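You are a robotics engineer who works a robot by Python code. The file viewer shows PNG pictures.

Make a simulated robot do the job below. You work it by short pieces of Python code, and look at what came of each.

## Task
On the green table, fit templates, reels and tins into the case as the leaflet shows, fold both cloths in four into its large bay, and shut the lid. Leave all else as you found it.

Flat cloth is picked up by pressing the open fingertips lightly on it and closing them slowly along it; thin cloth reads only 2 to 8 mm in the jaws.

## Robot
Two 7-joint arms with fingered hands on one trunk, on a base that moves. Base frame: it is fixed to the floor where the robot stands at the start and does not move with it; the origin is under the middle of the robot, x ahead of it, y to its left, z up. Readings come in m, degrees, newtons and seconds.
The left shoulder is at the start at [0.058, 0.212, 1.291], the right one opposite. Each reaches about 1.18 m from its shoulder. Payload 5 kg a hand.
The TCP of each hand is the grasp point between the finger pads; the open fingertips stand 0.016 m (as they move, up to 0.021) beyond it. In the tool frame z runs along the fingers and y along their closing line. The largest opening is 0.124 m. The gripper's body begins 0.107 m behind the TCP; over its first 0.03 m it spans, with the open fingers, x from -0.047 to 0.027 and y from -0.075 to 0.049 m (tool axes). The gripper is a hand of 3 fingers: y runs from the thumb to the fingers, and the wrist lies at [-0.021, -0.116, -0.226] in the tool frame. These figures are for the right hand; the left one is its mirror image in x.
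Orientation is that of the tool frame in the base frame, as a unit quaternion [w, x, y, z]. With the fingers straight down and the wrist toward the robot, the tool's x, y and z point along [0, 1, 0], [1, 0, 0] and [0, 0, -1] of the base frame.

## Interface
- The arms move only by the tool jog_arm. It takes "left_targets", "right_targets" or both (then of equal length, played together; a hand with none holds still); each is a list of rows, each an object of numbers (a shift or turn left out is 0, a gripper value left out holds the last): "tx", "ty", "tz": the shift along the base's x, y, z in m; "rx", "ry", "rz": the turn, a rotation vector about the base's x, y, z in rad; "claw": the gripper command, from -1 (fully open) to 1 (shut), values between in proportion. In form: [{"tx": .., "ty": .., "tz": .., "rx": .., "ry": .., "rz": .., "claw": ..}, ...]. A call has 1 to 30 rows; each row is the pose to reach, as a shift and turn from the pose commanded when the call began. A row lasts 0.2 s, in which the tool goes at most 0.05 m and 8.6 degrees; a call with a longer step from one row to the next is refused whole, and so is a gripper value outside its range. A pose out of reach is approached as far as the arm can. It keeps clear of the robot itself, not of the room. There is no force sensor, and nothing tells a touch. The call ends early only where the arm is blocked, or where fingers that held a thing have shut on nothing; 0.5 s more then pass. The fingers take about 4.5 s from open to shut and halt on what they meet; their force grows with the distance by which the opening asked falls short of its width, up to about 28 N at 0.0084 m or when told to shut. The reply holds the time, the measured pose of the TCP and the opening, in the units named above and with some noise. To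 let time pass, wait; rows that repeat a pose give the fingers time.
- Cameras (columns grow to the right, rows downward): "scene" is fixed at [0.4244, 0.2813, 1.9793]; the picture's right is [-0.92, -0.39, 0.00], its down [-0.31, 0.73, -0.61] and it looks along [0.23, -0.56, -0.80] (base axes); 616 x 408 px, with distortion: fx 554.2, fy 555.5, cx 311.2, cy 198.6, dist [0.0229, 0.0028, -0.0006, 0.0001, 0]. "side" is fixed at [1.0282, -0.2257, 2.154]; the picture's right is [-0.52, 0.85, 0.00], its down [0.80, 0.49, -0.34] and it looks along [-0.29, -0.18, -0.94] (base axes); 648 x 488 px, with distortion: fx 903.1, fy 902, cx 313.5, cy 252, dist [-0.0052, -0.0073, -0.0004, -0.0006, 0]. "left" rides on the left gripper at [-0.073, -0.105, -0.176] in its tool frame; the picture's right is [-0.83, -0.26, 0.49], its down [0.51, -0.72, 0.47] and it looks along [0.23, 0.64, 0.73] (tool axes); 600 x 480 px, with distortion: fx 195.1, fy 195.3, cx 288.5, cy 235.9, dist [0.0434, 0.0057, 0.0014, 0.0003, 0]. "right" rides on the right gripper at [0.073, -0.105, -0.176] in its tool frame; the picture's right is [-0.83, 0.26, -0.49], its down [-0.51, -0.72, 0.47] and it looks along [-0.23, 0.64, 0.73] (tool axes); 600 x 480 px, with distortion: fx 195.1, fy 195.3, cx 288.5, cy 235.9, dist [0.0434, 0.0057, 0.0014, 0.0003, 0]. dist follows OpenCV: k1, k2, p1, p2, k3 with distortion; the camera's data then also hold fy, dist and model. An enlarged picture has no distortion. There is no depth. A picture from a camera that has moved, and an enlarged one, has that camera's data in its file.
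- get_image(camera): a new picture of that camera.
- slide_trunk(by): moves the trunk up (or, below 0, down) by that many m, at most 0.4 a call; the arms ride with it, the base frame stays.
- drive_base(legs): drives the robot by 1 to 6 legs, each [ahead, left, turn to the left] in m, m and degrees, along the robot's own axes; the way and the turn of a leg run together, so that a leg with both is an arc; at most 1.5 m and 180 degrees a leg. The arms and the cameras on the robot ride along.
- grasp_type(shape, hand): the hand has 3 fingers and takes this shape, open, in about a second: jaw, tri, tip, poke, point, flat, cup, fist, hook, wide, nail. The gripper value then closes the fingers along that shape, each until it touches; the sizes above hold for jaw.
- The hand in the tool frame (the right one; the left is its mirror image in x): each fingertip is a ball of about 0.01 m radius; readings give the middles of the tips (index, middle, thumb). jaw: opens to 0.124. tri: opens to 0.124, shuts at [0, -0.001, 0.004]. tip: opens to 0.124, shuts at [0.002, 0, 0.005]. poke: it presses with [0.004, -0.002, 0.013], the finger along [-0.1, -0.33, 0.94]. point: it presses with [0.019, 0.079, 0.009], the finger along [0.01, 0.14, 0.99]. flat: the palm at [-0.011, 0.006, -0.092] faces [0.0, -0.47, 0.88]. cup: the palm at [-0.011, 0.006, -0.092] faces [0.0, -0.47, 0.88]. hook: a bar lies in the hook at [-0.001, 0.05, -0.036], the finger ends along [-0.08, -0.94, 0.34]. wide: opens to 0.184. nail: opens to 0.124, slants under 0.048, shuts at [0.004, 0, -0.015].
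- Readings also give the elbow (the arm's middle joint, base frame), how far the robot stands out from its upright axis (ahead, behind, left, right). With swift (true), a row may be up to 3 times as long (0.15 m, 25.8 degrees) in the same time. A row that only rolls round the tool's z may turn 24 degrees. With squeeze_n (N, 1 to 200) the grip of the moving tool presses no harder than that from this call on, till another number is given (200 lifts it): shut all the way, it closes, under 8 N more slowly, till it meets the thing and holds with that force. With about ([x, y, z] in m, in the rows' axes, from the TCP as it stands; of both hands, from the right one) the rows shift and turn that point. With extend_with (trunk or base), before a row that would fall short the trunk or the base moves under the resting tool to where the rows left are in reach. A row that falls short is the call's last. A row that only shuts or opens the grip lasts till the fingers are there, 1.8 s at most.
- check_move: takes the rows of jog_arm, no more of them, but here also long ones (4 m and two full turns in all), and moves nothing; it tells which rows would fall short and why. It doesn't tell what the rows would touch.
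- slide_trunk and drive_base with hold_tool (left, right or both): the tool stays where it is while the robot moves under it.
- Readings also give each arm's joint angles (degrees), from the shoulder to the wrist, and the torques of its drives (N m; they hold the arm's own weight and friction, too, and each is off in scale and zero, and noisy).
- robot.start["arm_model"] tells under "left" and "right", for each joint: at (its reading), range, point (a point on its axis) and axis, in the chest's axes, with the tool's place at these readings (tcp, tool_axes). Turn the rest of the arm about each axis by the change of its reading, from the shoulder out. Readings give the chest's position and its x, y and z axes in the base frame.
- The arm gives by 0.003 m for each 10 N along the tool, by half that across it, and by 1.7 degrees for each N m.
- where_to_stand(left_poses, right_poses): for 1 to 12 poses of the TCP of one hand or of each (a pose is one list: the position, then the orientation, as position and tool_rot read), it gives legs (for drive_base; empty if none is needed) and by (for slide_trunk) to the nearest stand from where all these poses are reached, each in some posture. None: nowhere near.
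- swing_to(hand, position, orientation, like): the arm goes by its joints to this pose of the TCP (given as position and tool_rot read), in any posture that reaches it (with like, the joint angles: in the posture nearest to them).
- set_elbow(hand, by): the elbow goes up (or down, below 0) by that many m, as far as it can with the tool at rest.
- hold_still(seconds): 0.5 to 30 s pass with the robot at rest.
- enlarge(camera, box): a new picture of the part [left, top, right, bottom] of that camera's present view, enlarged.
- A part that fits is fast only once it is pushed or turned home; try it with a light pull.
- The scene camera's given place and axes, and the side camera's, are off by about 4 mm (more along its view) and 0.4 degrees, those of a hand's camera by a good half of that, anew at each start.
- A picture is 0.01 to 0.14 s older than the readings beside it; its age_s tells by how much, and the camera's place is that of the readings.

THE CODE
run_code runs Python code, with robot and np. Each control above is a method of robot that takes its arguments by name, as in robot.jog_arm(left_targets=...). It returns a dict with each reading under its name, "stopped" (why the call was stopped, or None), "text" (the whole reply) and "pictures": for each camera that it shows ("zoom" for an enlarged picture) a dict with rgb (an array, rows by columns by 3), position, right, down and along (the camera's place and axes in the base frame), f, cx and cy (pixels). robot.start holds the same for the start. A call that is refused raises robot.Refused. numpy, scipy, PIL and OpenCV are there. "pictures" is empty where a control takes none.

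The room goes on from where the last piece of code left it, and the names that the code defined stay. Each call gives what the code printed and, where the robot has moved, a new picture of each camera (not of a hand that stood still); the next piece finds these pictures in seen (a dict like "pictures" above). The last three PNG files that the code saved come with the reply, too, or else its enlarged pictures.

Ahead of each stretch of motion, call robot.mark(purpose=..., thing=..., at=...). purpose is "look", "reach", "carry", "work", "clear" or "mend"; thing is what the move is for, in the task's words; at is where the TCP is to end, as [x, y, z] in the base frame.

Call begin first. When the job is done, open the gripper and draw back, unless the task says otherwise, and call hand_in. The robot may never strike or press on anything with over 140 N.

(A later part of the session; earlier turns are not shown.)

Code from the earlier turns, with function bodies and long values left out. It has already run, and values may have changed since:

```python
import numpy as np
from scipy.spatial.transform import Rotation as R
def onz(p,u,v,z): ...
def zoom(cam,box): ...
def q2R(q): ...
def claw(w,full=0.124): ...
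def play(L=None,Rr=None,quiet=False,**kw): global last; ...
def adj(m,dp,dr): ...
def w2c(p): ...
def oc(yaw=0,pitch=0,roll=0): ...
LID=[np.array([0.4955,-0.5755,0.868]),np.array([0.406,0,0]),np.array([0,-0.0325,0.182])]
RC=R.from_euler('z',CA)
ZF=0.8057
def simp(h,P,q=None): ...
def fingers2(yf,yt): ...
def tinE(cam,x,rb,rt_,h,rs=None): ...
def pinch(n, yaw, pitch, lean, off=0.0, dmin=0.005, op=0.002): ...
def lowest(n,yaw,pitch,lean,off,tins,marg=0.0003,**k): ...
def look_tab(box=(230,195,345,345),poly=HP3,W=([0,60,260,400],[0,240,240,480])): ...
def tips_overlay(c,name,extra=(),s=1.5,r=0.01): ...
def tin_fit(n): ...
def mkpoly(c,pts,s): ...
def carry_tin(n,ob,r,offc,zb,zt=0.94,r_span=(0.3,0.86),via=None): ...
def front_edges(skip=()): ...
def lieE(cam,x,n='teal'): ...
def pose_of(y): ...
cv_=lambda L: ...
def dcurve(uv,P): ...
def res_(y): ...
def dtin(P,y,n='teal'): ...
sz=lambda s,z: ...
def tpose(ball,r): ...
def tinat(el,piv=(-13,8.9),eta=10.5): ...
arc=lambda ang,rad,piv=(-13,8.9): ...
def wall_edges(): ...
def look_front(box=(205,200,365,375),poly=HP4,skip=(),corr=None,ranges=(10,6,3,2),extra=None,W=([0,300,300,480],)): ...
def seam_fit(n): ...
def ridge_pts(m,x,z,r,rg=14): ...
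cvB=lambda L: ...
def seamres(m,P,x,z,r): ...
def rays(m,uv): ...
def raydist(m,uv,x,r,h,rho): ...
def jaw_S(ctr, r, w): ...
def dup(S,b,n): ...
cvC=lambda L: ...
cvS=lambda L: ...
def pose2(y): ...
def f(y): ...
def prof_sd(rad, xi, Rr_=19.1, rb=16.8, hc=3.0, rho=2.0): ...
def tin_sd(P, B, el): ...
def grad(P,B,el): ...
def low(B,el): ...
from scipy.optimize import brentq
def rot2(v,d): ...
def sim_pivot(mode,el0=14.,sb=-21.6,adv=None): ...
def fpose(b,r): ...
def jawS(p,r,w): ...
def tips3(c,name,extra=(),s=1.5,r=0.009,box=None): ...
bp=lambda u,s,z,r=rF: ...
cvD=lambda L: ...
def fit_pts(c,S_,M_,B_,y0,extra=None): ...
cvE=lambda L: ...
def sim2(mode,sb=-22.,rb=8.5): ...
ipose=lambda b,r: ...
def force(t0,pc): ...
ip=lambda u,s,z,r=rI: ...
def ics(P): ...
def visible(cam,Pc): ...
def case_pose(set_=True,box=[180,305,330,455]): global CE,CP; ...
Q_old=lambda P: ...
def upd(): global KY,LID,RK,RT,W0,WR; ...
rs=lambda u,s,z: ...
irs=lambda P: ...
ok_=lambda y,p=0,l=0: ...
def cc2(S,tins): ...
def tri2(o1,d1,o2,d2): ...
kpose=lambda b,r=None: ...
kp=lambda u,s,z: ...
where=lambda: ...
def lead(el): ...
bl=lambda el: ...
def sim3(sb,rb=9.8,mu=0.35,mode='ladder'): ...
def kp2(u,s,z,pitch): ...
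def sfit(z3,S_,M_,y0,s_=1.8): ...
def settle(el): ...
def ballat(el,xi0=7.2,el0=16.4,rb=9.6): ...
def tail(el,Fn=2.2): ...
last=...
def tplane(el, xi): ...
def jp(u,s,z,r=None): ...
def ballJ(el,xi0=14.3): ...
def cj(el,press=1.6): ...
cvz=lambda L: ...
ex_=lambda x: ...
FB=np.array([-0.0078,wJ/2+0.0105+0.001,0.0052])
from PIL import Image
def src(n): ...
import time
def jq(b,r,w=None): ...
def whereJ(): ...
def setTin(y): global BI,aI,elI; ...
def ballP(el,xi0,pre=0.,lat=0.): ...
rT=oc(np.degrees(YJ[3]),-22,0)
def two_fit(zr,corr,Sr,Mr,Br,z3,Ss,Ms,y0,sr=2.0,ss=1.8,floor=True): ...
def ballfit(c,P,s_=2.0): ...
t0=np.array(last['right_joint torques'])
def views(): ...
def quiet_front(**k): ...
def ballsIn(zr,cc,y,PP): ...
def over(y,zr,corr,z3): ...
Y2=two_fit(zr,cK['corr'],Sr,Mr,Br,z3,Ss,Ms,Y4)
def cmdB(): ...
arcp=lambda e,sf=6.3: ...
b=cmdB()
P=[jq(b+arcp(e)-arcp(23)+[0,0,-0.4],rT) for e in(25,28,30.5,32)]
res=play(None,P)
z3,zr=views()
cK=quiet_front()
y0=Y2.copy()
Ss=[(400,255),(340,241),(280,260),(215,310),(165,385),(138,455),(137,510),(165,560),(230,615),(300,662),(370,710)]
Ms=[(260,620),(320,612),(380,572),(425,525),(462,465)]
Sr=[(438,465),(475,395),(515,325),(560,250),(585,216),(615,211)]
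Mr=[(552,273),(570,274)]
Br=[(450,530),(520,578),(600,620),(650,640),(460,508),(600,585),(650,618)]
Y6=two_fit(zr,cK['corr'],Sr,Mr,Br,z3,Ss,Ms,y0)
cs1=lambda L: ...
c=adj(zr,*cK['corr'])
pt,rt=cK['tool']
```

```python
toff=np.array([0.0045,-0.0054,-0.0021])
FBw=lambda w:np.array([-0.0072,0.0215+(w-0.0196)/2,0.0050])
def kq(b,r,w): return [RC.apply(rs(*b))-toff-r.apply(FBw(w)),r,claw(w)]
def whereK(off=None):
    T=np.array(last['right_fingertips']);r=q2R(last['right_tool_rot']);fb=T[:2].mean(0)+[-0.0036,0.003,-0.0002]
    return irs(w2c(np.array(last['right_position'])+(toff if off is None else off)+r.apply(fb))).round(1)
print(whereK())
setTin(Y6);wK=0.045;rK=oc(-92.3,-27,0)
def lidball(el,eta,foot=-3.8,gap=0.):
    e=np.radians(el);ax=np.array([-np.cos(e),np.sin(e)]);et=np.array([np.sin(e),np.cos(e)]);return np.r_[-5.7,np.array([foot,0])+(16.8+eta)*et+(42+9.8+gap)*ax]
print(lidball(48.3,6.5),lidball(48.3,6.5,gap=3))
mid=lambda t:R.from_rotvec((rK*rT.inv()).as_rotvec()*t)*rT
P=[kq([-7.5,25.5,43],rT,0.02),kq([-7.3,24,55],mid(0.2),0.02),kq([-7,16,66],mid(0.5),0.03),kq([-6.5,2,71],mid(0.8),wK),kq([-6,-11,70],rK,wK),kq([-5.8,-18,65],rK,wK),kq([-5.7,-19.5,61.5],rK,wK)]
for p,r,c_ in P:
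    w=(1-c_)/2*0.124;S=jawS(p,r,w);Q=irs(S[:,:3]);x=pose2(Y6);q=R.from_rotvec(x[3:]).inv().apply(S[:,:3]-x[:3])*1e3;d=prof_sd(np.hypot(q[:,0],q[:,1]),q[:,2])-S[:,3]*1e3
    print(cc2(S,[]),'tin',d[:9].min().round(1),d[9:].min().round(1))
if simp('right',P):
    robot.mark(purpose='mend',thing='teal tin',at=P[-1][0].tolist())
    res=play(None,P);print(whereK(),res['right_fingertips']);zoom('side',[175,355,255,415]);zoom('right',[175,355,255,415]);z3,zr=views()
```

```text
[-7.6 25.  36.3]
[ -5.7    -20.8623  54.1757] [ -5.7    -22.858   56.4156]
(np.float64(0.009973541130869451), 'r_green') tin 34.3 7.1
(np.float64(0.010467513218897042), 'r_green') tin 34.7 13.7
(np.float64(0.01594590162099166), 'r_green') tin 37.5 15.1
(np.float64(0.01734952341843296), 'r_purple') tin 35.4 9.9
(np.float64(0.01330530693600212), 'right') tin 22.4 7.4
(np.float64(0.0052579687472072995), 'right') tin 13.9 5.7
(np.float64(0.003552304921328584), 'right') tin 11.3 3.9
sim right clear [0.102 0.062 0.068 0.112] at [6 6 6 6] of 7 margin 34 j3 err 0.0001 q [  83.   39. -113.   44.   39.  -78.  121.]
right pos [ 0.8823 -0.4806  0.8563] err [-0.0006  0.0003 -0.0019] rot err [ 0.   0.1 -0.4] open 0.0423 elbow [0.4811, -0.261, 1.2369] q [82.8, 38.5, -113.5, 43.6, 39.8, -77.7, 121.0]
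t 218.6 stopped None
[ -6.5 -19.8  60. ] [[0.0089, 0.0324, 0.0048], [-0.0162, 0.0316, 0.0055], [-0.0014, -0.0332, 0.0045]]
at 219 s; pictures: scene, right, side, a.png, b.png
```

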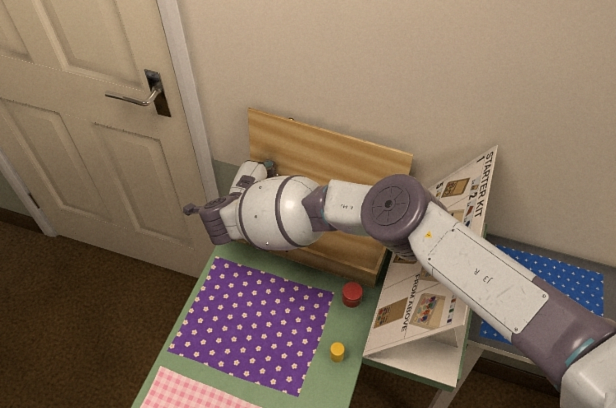

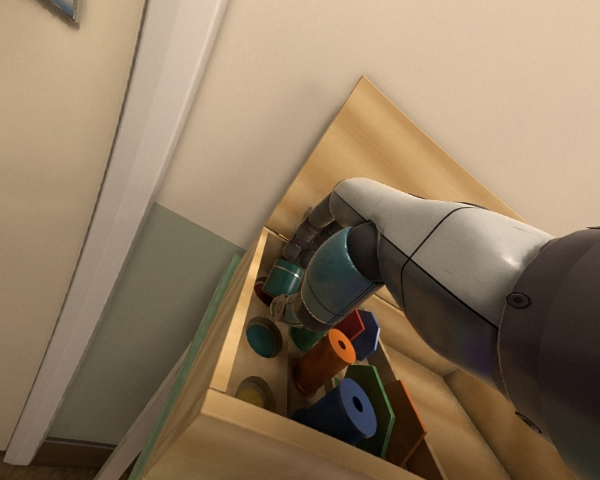

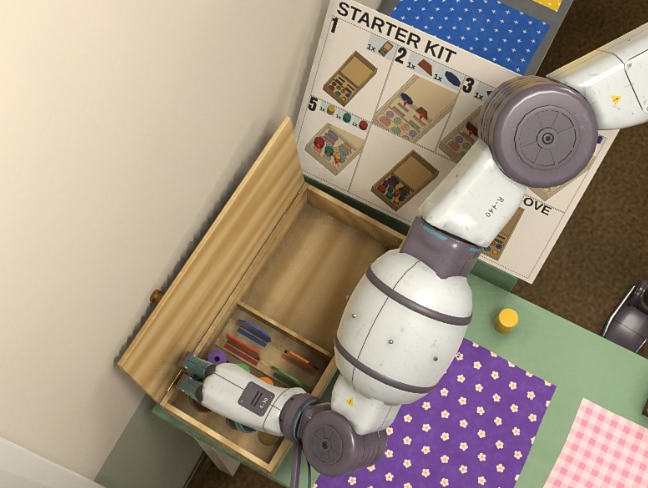

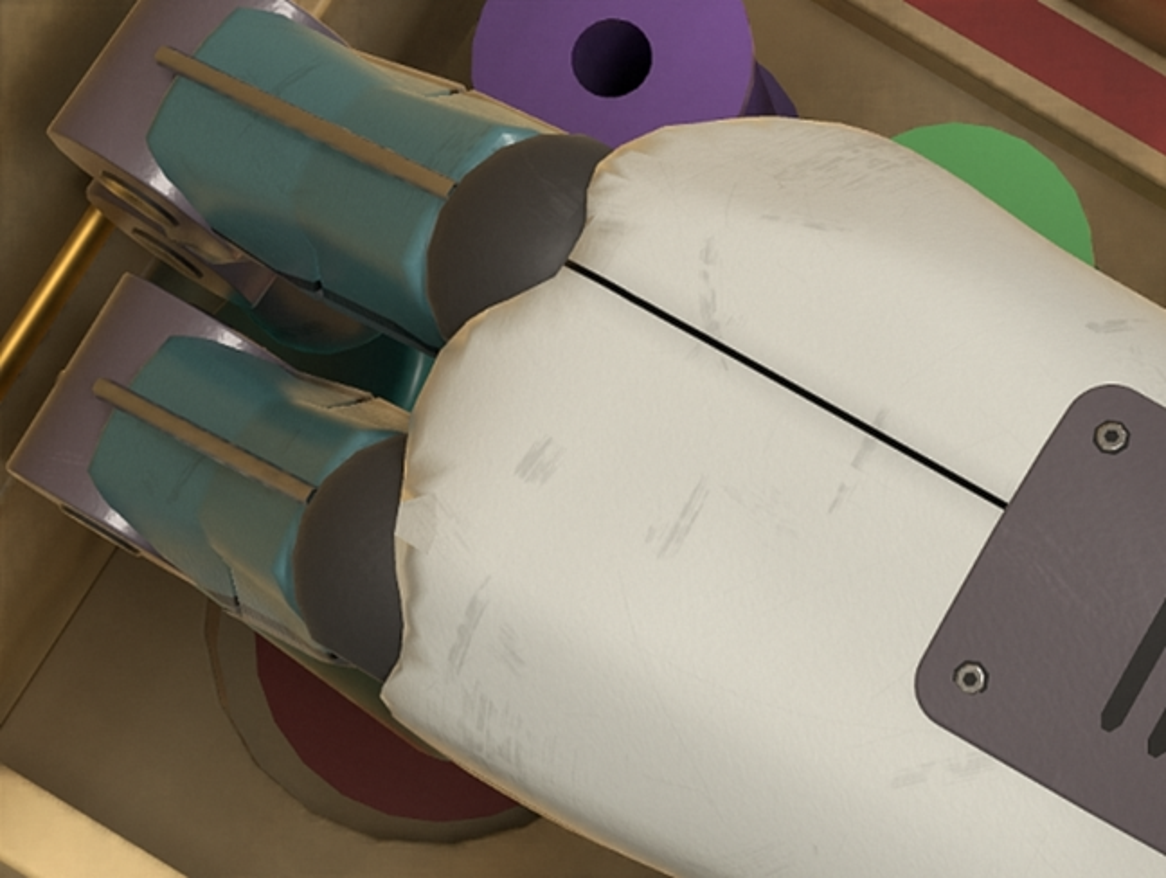

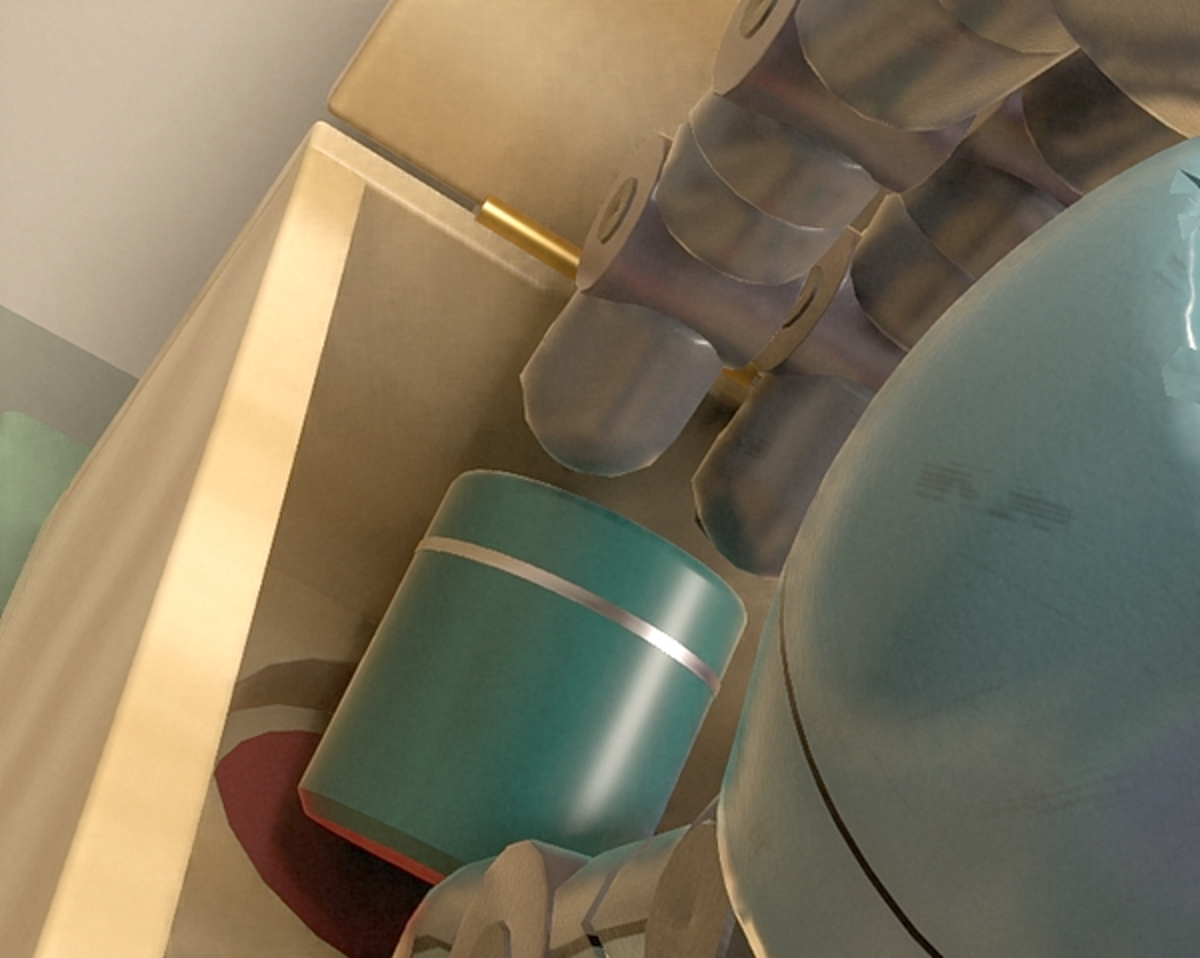

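```python
cK=quiet_front()
Sr=[(305,775),(350,680),(400,580),(435,515),(458,478),(490,470),(560,486),(650,530),(720,580),(746,615),(728,670),(690,755),(660,825)];Mr=[(430,544),(490,560),(580,596),(660,640),(710,680)];Br=[(320,822),(380,855),(430,880)]
Y8=two_fit(zr,cK['corr'],Sr,Mr,Br,z3,[(300,660),(370,710),(430,753)],None,Y6)
c=adj(zr,*cK['corr']);pt,rt=cK['tool']
dm,am=ballfit(c,[(693,485),(700,520),(722,555),(765,576),(715,440)]);di,ai=ballfit(c,[(521,380),(528,420),(560,462),(610,477),(655,463)])
ds,as_=ballfit(z3,[(245,308),(270,335),(300,350),(335,353),(370,343)],1.8)
A=np.c_[dm,-ds];t=np.linalg.lstsq(A,z3['position']-c['position'],rcond=None)[0];pm=c['position']+dm*t[0];ps=z3['position']+ds*t[1]
print('mid ball',irs(w2c(pm)).round(1),irs(w2c(ps)).round(1),'r',t[0]*np.sin(am),t[1]*np.sin(as_),'tool',rt.inv().apply(pm-pt))
T=pt+rt.apply(np.array(last['right_fingertips']));tt=(T[0]-c['position'])@di+t[0]-(T[1]-c['position'])@dm;pi=c['position']+di*tt;print('idx',irs(w2c(pi)).round(1),rt.inv().apply(pi-pt),tt*np.sin(ai))
x=pose2(Y8)
for p in(pi,pm):
    q=irs(w2c(p))-irs(x[:3]);e=Y8[4];print('eta',(q[1]*np.sin(e)+q[2]*np.cos(e)).round(1),'xi',(-q[1]*np.cos(e)+q[2]*np.sin(e)).round(1),'lat',q[0].round(1))
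print(whereK(cK['toff']))
```

```text
edges 139/384 rms 0.57 px
flowers 0 corr [ 0.0036 -0.0045 -0.0029] [-0.29  0.04  0.32] sd [0.0003 0.0002 0.0002] toff [ 0.0045 -0.0054 -0.0019]
centre [-5.7 -5.6 26.7] base [-5.9  8.3 10.9] az,el [-92.   48.5] rms 0.9
base lowest [-5.1 -4.2 -0.2] highest [-6.6 20.9 22. ]
chamfer lowest [-5.  -7.9  0.5] highest [-6.7 20.7 25.8]
lid lowest [ -4.7 -32.6  29.4] highest [-6.3 -4.9 53.9]
mid ball [-17.9 -18.7  59.9] [-18.5 -18.5  60. ] r 0.009443616485891398 0.009511334364689329 tool [-0.0189  0.0338  0.0048]
idx [  6.  -18.7  60.6] [0.005  0.0342 0.0042] 0.009934205416724943
eta 12.6 xi 55.1 lat 11.9
eta 12.2 xi 54.7 lat -12.0
[ -6.5 -19.8  60.1]
at 219 s; pictures: 755_zoom.png, 756_zoom.png, 757_zoom.png
```

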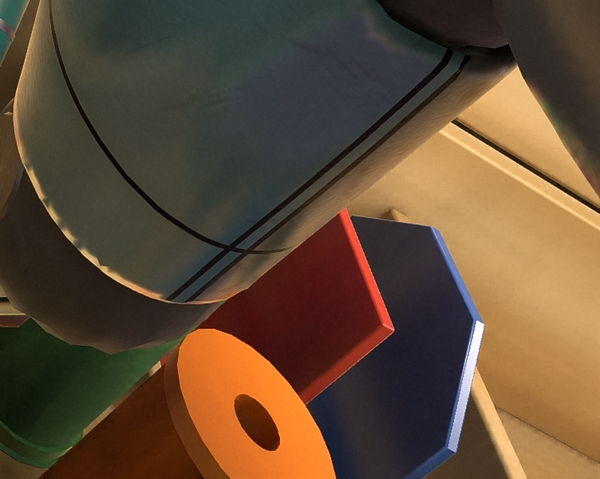

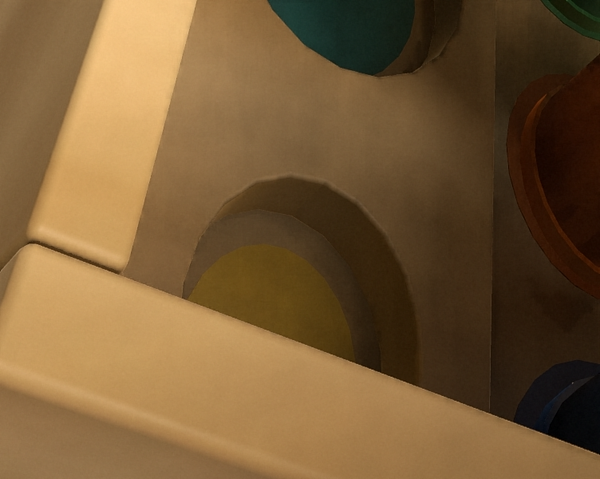

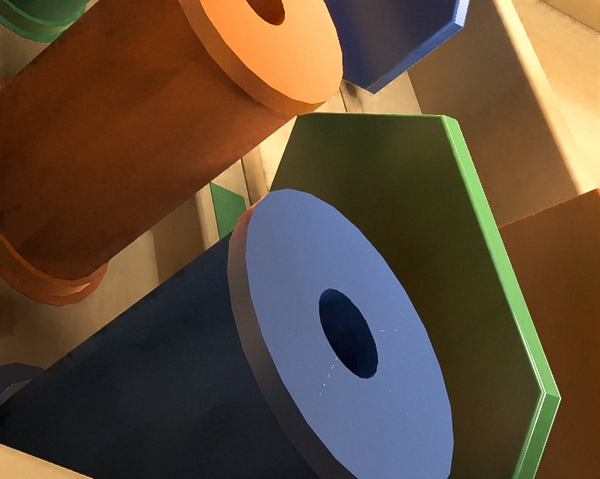

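```python
DK=np.array([0.4,1.1,0.1]);FOOT=-4.2;E0=48.5
def lb(el,eta0=10.,pre=0.):
    e=np.radians(el);ax=np.array([-np.cos(e),np.sin(e)]);et=np.array([np.sin(e),np.cos(e)]);eta=eta0-9.6*np.radians(el-E0)
    cp=(16.8+eta)*et+42*ax;L=cp/np.linalg.norm(cp);b=np.array([FOOT,0])+cp+9.6*ax-pre*L;lb.link=np.degrees(np.arctan2(*L));return np.r_[-5.9,b]
for e in(48.5,55,62,68,71,73.4): print(e,lb(e).round(1),round(lb.link,1))
t0=np.array(last['right_joint torques'])
P=[kq(lb(48.5,pre=-0.5)-DK+[0,0.2,0],rK,wK),kq(lb(48.5,pre=2.3)-DK,rK,wK)]
robot.mark(purpose='mend',thing='teal tin',at=kq(lb(71)-DK,rK,wK)[0].tolist())
res=play(None,P);print(whereK()+DK,res['right_fingertips']);force(t0,np.array(res['right_position'])+rK.apply(FBw(wK)))
zoom('side',[175,355,255,415]);zoom('right',[175,355,255,415]);z3,zr=views()
```

```text
48.5 [ -5.9 -18.3  56.4] -9.0
55 [ -5.9 -12.7  57. ] -3.5
62 [-5.9 -6.8 57.1] 2.3
68 [-5.9 -1.7 56.7] 7.3
71 [-5.9  0.8 56.3] 9.7
73.4 [-5.9  2.7 55.9] 11.7
right pos [ 0.8818 -0.4806  0.8489] err [-0.0005 -0.0001 -0.0019] rot err [ 0.   0.1 -0.4] open 0.0444 elbow [0.482, -0.2559, 1.231] q [81.9, 37.8, -113.2, 42.3, 39.7, -77.2, 121.0]
t 220.1 stopped None
[ -6.2 -18.4  53.3] [[0.0089, 0.0324, 0.0048], [-0.0154, 0.0315, 0.0041], [0.0002, -0.0333, 0.0035]]
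force on hand (u,v,z) [-0.3  1.2 -0.2] res [ 0.1 -0.9 -0.3 -0.8  0.1 -0.  -0.1]
at 222 s; pictures: scene, right, side, a.png, b.png
```

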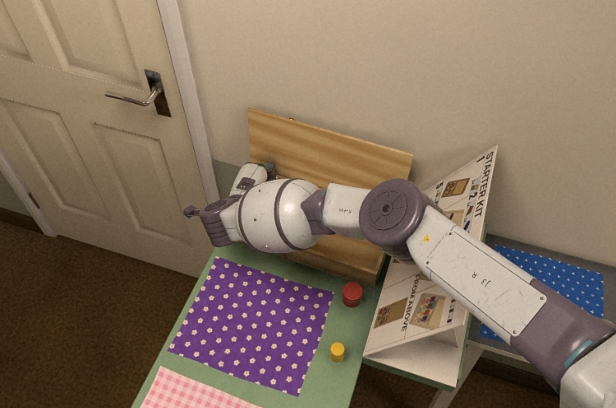

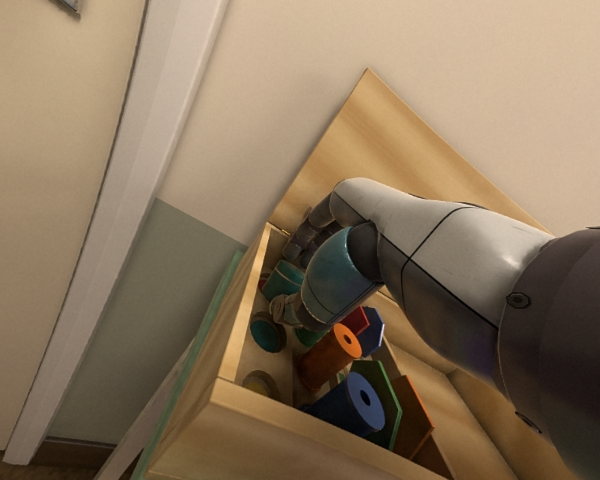

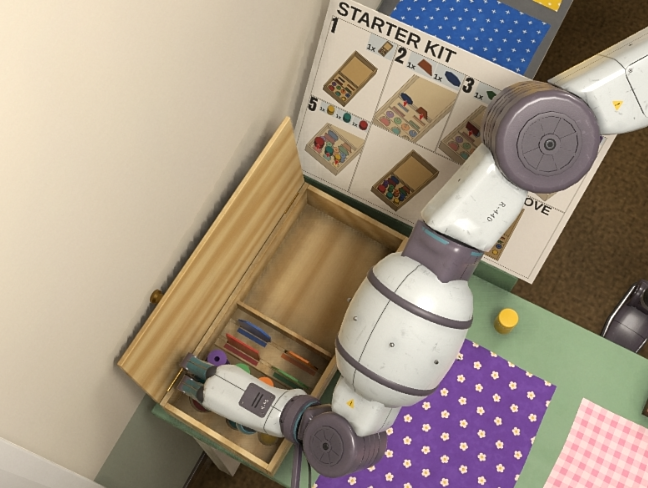

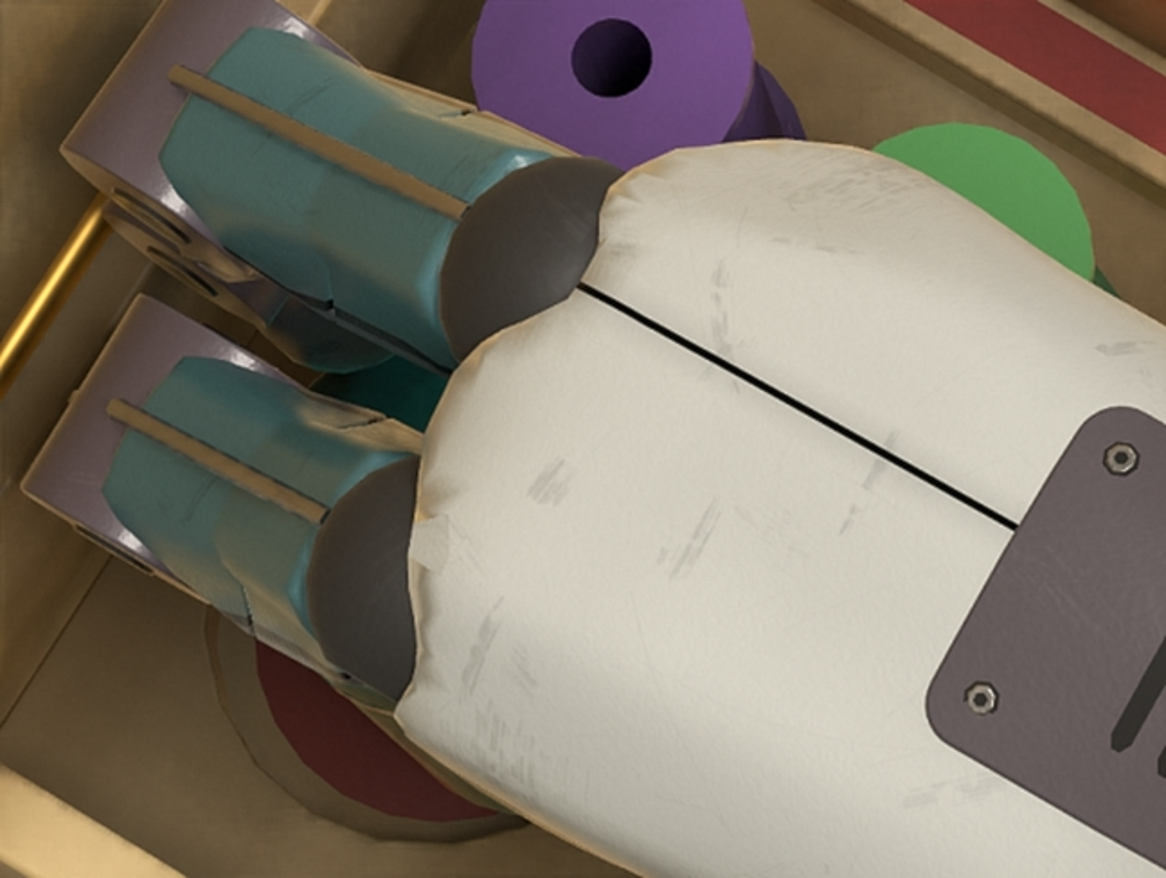

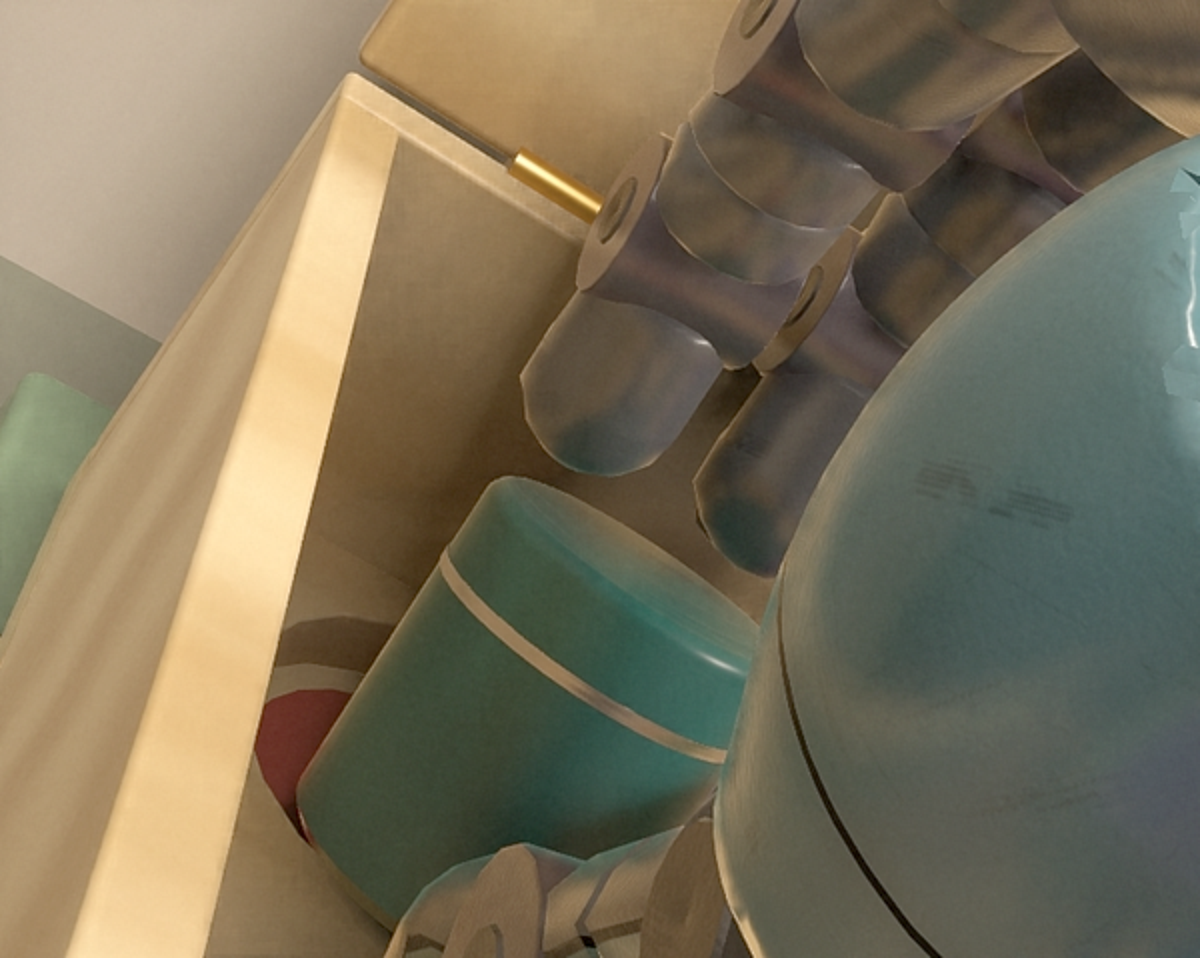

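```python
z3,zr=views();cK=quiet_front()
y0=Y8.copy();y0[4]=np.radians(72);y0[:3]=rs(-6,6,25)
Sr=[(302,785),(350,700),(400,620),(460,525),(488,486),(510,476),(560,493),(650,545),(745,615),(705,805),(330,870),(380,920)];Mr=[(447,565),(480,612),(540,662),(620,715),(690,750),(720,757)]
Y9=two_fit(zr,cK['corr'],Sr,Mr,None,z3,[(330,372),(365,705),(420,760),(480,803)],None,y0)
two_fit(zr,cK['corr'],Sr,Mr,None,z3,None,None,y0)
over(Y9,zr,cK['corr'],z3)
```

```text
edges 131/379 rms 0.58 px
flowers 0 corr [ 0.0038 -0.0046 -0.0028] [-0.27  0.04  0.35] sd [0.0002 0.0002 0.0002] toff [ 0.0047 -0.0055 -0.0019]
centre [-4.6  6.2 25.7] base [-4.6 12.8  5.7] az,el [-93.   71.6] rms 1.04
base lowest [-5.3 -3.1  0.5] highest [-3.9 28.8 11. ]
chamfer lowest [-5.4 -6.2  2.6] highest [-3.9 30.  14.6]
lid lowest [ -5.4 -17.6  38.8] highest [-3.9 17.5 50.5]
centre [-5.   4.8 24.9] base [-5.  11.3  4.9] az,el [-93.1  72. ] rms 0.86
base lowest [-5.6 -4.7 -0.3] highest [-4.3 27.3 10.1]
chamfer lowest [-5.7 -7.8  1.9] highest [-4.2 28.5 13.6]
lid lowest [ -5.8 -18.9  38.2] highest [-4.3 16.2 49.6]
at 222 s; pictures: b.png, a.png
```

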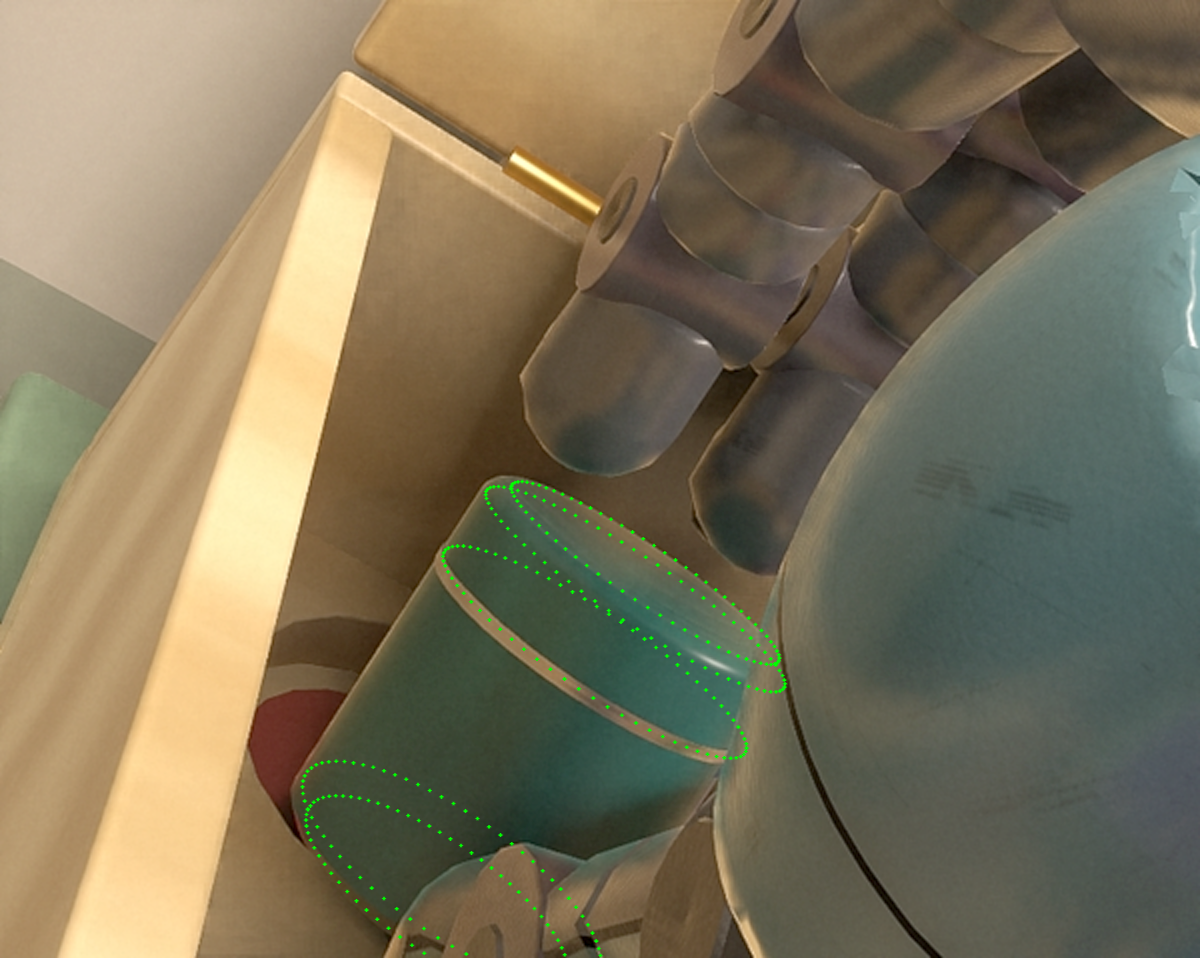

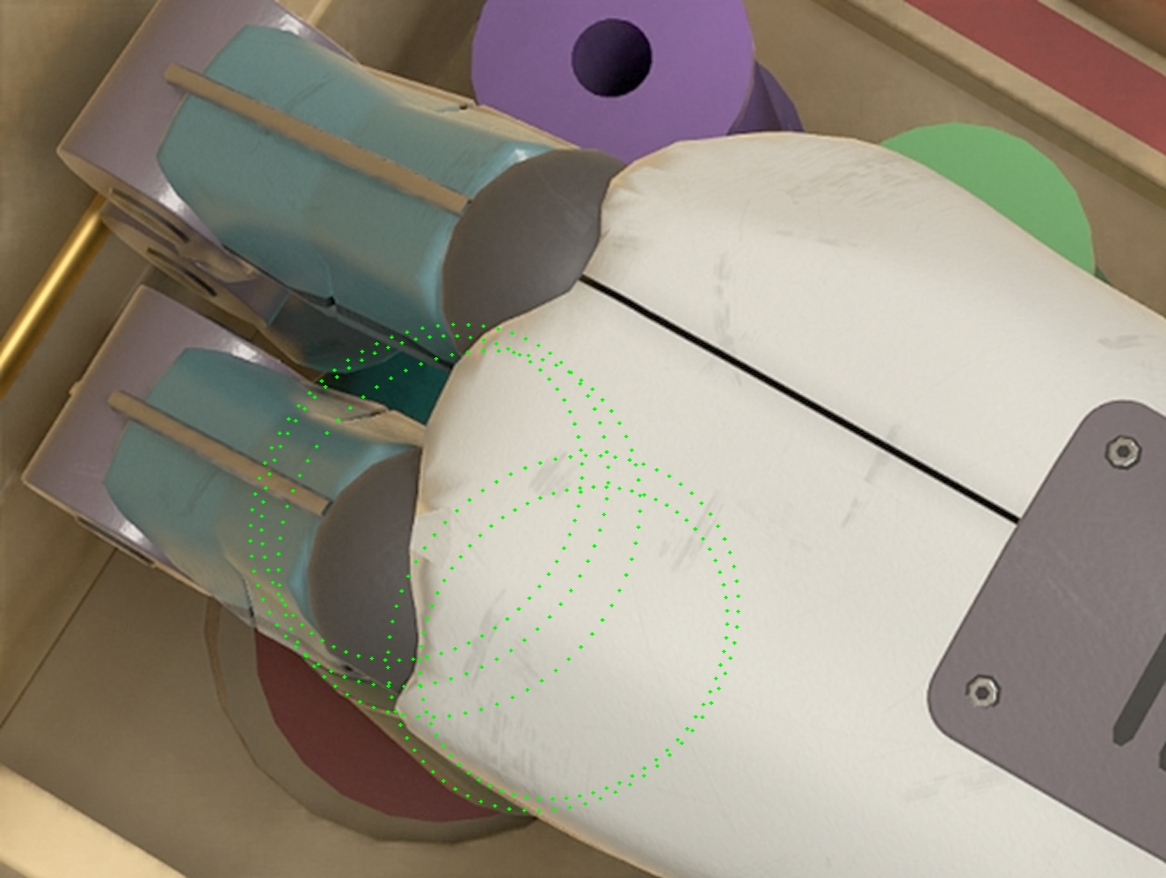

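```python
def psd(rad,xi):
    # signed distance and normal of the tin profile (mm)
    a=rad-17.1;b=xi-40.;ap=np.maximum(a,0);bp=np.maximum(b,0);L=np.hypot(ap,bp)
    d=L+np.minimum(np.maximum(a,b),0)-2;nr=np.where(L>0,ap/(L+1e-12),a>b);nx=np.where(L>0,bp/(L+1e-12),a<=b)
    db=-xi;k=db>d;d=np.where(k,db,d);nr=np.where(k,0,nr);nx=np.where(k,-1,nx)
    dc=(rad-16.8)*0.7936-xi*0.6084;k=dc>d;return np.where(k,dc,d),np.where(k,0.7936,nr),np.where(k,-0.6084,nx)
VT=np.array([(-16.8,0),(16.8,0),(-19.1,3),(19.1,3),(-18.5,41.4),(18.5,41.4)])
def tsim(way,prm,x0,dt=2.5e-4,rec=None):
    # way: (K,N,2) ball aims, one each 0.2 s; state in mm, s; forces N
    muf,muw,rim,far,m=[prm[k] for k in('muf','muw','rim','far','m')];N=len(muf);X=x0.copy();V=np.zeros((N,3));I=m*(19.1**2/4+42**2/12);T=np.zeros((9,N));n1=int(0.2/dt);out=[]
    kw,kf=8.0,prm.get('k',2.0)
    for j in range(len(way)-1):
        vb=(way[j+1]-way[j])/0.2
        for i in range(n1):
            b=way[j]+vb*i*dt;c_,s_=np.cos(X[:,2]),np.sin(X[:,2])  # X2: tilt toward +s
            ex,ez=c_,-s_;ax_,az_=s_,c_
            e_=VT[:,:1];x_=VT[:,1:]-21;px=e_*ex+x_*ax_;pz=e_*ez+x_*az_;wx=X[:,0]+px;wz=X[:,1]+pz
            onb=(wx>rim)&(wx<far)&(8.9-wz<np.minimum(wx-rim,far-wx));side=(wx>rim)&(wx<far)&~onb&(wz<8.9);wall=wx<-32.6
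            d=np.where(wall,wx+32.6,np.where(onb,wz-8.9,np.where(side,-np.minimum(wx-rim,far-wx),wz)));nx=np.where(wall,1.,np.where(side,np.sign(wx-(rim+far)/2),0.));nz=1-np.abs(nx)
            qx=np.array([rim,far,b[:,0]])-X[:,0];qz=np.array([8.9+0*rim,8.9+0*rim,b[:,1]])-X[:,1];et=qx*ex+qz*ez;xi=qx*ax_+qz*az_+21
            rad=np.hypot(et,np.array([[1e-6],[1e-6],[12.]]));dd,nr,nxi=psd(rad,xi);ne=nr*et/rad;ln=np.hypot(ne,nxi)+1e-9;dd[2]-=9.6
            mx=-(ne*ex+nxi*ax_)/ln;mz=-(ne*ez+nxi*az_)/ln;qx[2]+=mx[2]*(9.6*ln[2]+np.minimum(dd[2],0));qz[2]+=mz[2]*(9.6*ln[2]+np.minimum(dd[2],0))
            PX=np.vstack([px,qx]);PZ=np.vstack([pz,qz]);D=np.vstack([d,dd]);NX=np.vstack([nx,mx]);NZ=np.vstack([nz,mz])
            ux=V[:,0]+V[:,2]*PZ;uz=V[:,1]-V[:,2]*PX;ux[8]-=vb[:,0];uz[8]-=vb[:,1];vn=ux*NX+uz*NZ;vt=ux*NZ-uz*NX
            K=np.full((9,1),kw);K[8]=kf;on=D<0;Fn=np.maximum(-K*D-0.012*vn,0)*on;lim=Fn*muw;lim[8]=Fn[8]*muf/ln[2]
            T=np.clip(T-K*vt*dt,-lim,lim);Ft=np.clip(T-0.008*vt,-lim,lim);Fx=Fn*NX+Ft*NZ;Fz=Fn*NZ-Ft*NX
            V[:,0]+=Fx.sum(0)/m*1e3*dt;V[:,1]+=(Fz.sum(0)/m-9.81)*1e3*dt;V[:,2]+=(PZ*Fx-PX*Fz).sum(0)/I*1e3*dt;X=X+V*dt
        out.append(np.c_[X[:,0]-21*np.sin(X[:,2]),X[:,1]-21*np.cos(X[:,2]),np.degrees(X[:,2]),Fn[8],et[2]])
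    return np.array(out),X
def samp(N,seed=0):
    g=np.random.default_rng(seed);p=dict(muf=g.uniform(0.25,0.65,N),muw=g.uniform(0.27,0.45,N),rim=g.uniform(23.5,25.4,N),m=g.uniform(0.03,0.06,N));p['far']=p['rim']+14;p['err']=np.c_[g.uniform(-1,1,N),g.uniform(-2,2,N)]
    foot=g.uniform(-4.3,-3,N);t=-np.arctan2(8.9,p['rim']-foot);x0=np.c_[foot+16.8*np.cos(t)+21*np.sin(t),-16.8*np.sin(t)+21*np.cos(t),t];return p,x0
p,x0=samp(12)
t_=time.time()
res_s={}
S0=[-10,-13,-15,-17,-19];prm={k:np.concatenate([v]*len(S0)) for k,v in p.items()};X0=np.vstack([x0]*len(S0))
def zc(s0):
    x=x0.mean(0);f_=lambda z:psd(np.hypot((s0-x[0])*np.cos(x[2])-(z-x[1])*np.sin(x[2]),12.),(s0-x[0])*np.sin(x[2])+(z-x[1])*np.cos(x[2])+21)[0]-9.6;return brentq(lambda z:float(f_(z)),35,70)
W=[]
for s0 in S0:
    z=zc(s0);print(s0,round(z,1));W.append(np.array([(s0,z+3),(s0,z-1),(s0+1,z-3),(s0+2.5,z-4.5),(s0+4,z-5.5),(s0+5.5,z-6),(s0+7,z-6),(s0+7,z+4),(s0+7,z+10)])[:,None]+p['err'][None])
o,X=tsim(np.concatenate(W,1),prm,X0);print(time.time()-t_)
np.set_printoptions(linewidth=200)
print(p['muf'].round(2),p['muw'].round(2),p['err'][:,1].round(1),sep='\n')
for i,s0 in enumerate(S0):
    sl=slice(i*12,i*12+12);print(s0,'tilt',o[5,sl,2].round(0),'F',o[5,sl,3].round(0),'eta',o[5,sl,4].round(0),'end',o[-1,sl,2].round(0),sep='\n  ')
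```

```text
-10 52.1
-13 51.1
-15 50.5
-17 49.7
-19 48.6
0.987755537033081
[0.5  0.36 0.27 0.26 0.58 0.62 0.49 0.54 0.47 0.62 0.58 0.25]
[0.42 0.28 0.4  0.3  0.43 0.37 0.32 0.35 0.28 0.29 0.39 0.39]
[-0.4 -1.2 -1.6  0.3 -0.8  0.7 -1.2  1.8 -0.5 -1.6  0.5  1.7]
-10
  tilt
  [-15. -17. -16. -18. -15. -17. -16. -17. -18. -16. -15. -17.]
  F
  [14. 16. 17. 12. 16. 12. 15. 10. 14. 16. 13. 11.]
  eta
  [-5. -5. -4. -7. -4. -6. -6. -6. -5. -5. -5. -4.]
  end
  [-18. -22. -17. -21. -18. -21. -22. -20. -23. -23. -19. -18.]
-13
  tilt
  [-16. -22. -16. -23. -16. -19. -20. -19. -30. -20. -17. -17.]
  F
  [14. 14. 17.  9. 16. 11. 14.  9.  9. 15. 12. 11.]
  eta
  [ -9.  -8.  -7. -10.  -7. -10.  -9.  -9.  -8.  -8.  -9.  -7.]
  end
  [-20. -25. -17. -25. -19. -25. -24. -24. -56. -23. -21. -18.]
-15
  tilt
  [-17. -36. -17. -36. -16. -22. -34. -22. -35. -37. -19. -17.]
  F
  [14.  8. 17.  4. 16.  9.  7.  8.  7.  8. 11. 11.]
  eta
  [-11.  -9.  -9.  -9.  -9. -12. -11. -11.  -9.  -9. -11.  -9.]
  end
  [-22. -57. -17. -88. -20. -25. -63. -25. -62. -58. -25. -18.]
-17
  tilt
  [-17. -40. -17. -30. -16. -25. -37. -25. -40. -41. -21. -22.]
  F
  [14.  7. 17.  5. 16.  8.  6.  6.  6.  7. 10.  8.]
  eta
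  [-12.  -7. -11. -14. -11. -14. -12. -13.  -8.  -8. -13. -13.]
  end
  [-23. -59. -17. -70. -23. -26. -69. -27. -64. -60. -26. -23.]
-19
  tilt
  [-22. -30. -28. -28. -18. -29. -39. -28. -38. -46. -26. -24.]
  F
  [11.  8.  7.  4. 17.  5.  5.  4.  6.  5.  7.  7.]
  eta
  [-16. -16. -18. -18. -12. -16. -12. -15. -11.  -7. -15. -15.]
  end
  [-24. -57. -56. -69. -22. -65. -66. -71. -62. -63. -33. -25.]
at 222 s; pictures: none, as the robot has not moved
```

```python
def score(o,X,prm):
    s,z,t=o[-1,:,0],o[-1,:,1],o[-1,:,2];mg=np.minimum(s-prm['rim'],prm['far']-s)
    ok=(np.abs(t)<4)&(z>8)&(mg>0)
    sc=np.where(ok,1+0.1*np.clip(mg,0,3),np.where((t<-12)&(t>-39),0.2+0.3*np.clip((-t-17)/15,0,1),np.where((np.abs(t)<4)&(z<1)&(s>50),1.3,-1.0)))
    return sc-0.03*np.maximum(o[:,:,3].max(0)-12,0),ok
def mkway(v):
    s0=v[0];z=np.interp(s0,[-21,-19,-17,-15,-13,-10],[47.2,48.6,49.7,50.5,51.1,52.1]);ss=np.array([-12,-7,-2,4,10,16.]);ss=np.maximum(ss,s0+2)
    return np.array([(s0,z+3),(s0,z-v[1])]+[(a,b) for a,b in zip(ss,v[2:8])]+[(v[8],v[9]),(v[8],v[9]+5),(v[8],v[9]+12),(v[8],v[9]+12)])
def evalv(Vs,p,x0):
    n=len(x0);prm={k:np.concatenate([v]*len(Vs)) for k,v in p.items()};W=np.concatenate([mkway(v)[:,None]+p['err'][None] for v in Vs],1)
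    o,X=tsim(W,prm,np.vstack([x0]*len(Vs)),dt=3.3e-4);sc,ok=score(o,X,prm);return sc.reshape(-1,n),ok.reshape(-1,n),o.reshape(len(o),-1,n,5)
mu_=np.array([-17,2,46.5,49,52,54.5,56,56,21,55.5]);sg=np.array([1.5,1,2,2,2,2,2,2,2,2.]);g=np.random.default_rng(1);t_=time.time()
for it in range(6):
    p,x0=samp(24,it);Vs=mu_+sg*g.standard_normal((70,10));Vs[:,0]=np.clip(Vs[:,0],-19,-11);Vs[0]=mu_
    sc,ok,o=evalv(Vs,p,x0);m_=sc.mean(1);i=np.argsort(-m_)[:10];mu_=Vs[i].mean(0);sg=0.6*sg+0.4*Vs[i].std(0)+0.03
    print(it,round(m_[0],2),ok[0].mean().round(2),'best',m_[i[0]].round(2),ok[i[0]].mean().round(2),mu_.round(1),round(time.time()-t_))
    if time.time()-t_>100: break
```

```text
0 0.37 0.54 best 0.8 0.75 [-17.5   2.4  45.5  48.5  52.2  54.5  55.8  56.   19.3  56.3] 4
1 0.61 0.71 best 1.16 0.96 [-18.8   2.7  45.3  47.9  52.3  55.7  55.8  56.7  17.7  57. ] 8
2 1.0 0.88 best 1.2 0.96 [-18.9   3.   44.8  48.4  52.6  55.5  55.9  57.8  17.4  57.5] 12
3 0.87 0.79 best 1.2 0.96 [-18.9   3.   45.2  48.5  52.   55.5  56.3  59.1  17.   58. ] 15
4 1.1 0.92 best 1.21 0.92 [-18.5   2.5  45.3  48.8  51.7  55.2  56.8  58.4  15.8  58.7] 19
5 0.83 0.75 best 1.16 0.92 [-18.7   2.8  44.1  48.5  51.2  54.7  57.1  58.3  15.8  58.3] 23
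at 222 s; pictures: none, as the robot has not moved
```

```python
c=adj(zr,*cK['corr']);pt,rt=cK['tool']
def tr2(pr,ps):
    a=rays(c,(np.array([pr],float)+0.5)/2-0.5)[0];b=rays(z3,(np.array([ps],float)+0.5)/1.8-0.5)[0];t=np.linalg.lstsq(np.c_[a,-b],z3['position']-c['position'],rcond=None)[0];A=c['position']+a*t[0];B=z3['position']+b*t[1];return irs(w2c(A)).round(1),irs(w2c(B)).round(1),rt.inv().apply(A-pt).round(4)
print('mid DIP',tr2((803,298),(182,270)));print('idx PIP',tr2((757,15),(108,542)))
print(whereK(cK['toff'])+DK)
zz=zoom('side',[170,360,215,394]);Image.fromarray((255*(zz['rgb']/255.)**0.6).astype(np.uint8)).resize((1166,878),Image.BICUBIC).save('a.png')
zz=zoom('right',[280,215,330,255]);Image.fromarray((255*(zz['rgb']/255.)**0.6).astype(np.uint8)).resize((1200,960),Image.BICUBIC).save('b.png')
```

```text
mid DIP (array([ -9.1, -27.2,  72. ]), array([ -8.5, -27.4,  72. ]), array([-0.0099,  0.0502, -0.0087]))
idx PIP (array([ 19.5, -11.9, 100.7]), array([ 20.6, -12.2, 100.7]), array([ 0.0188,  0.0499, -0.0412]))
[ -6.  -18.5  53.5]
at 222 s; pictures: a.png, b.png
```

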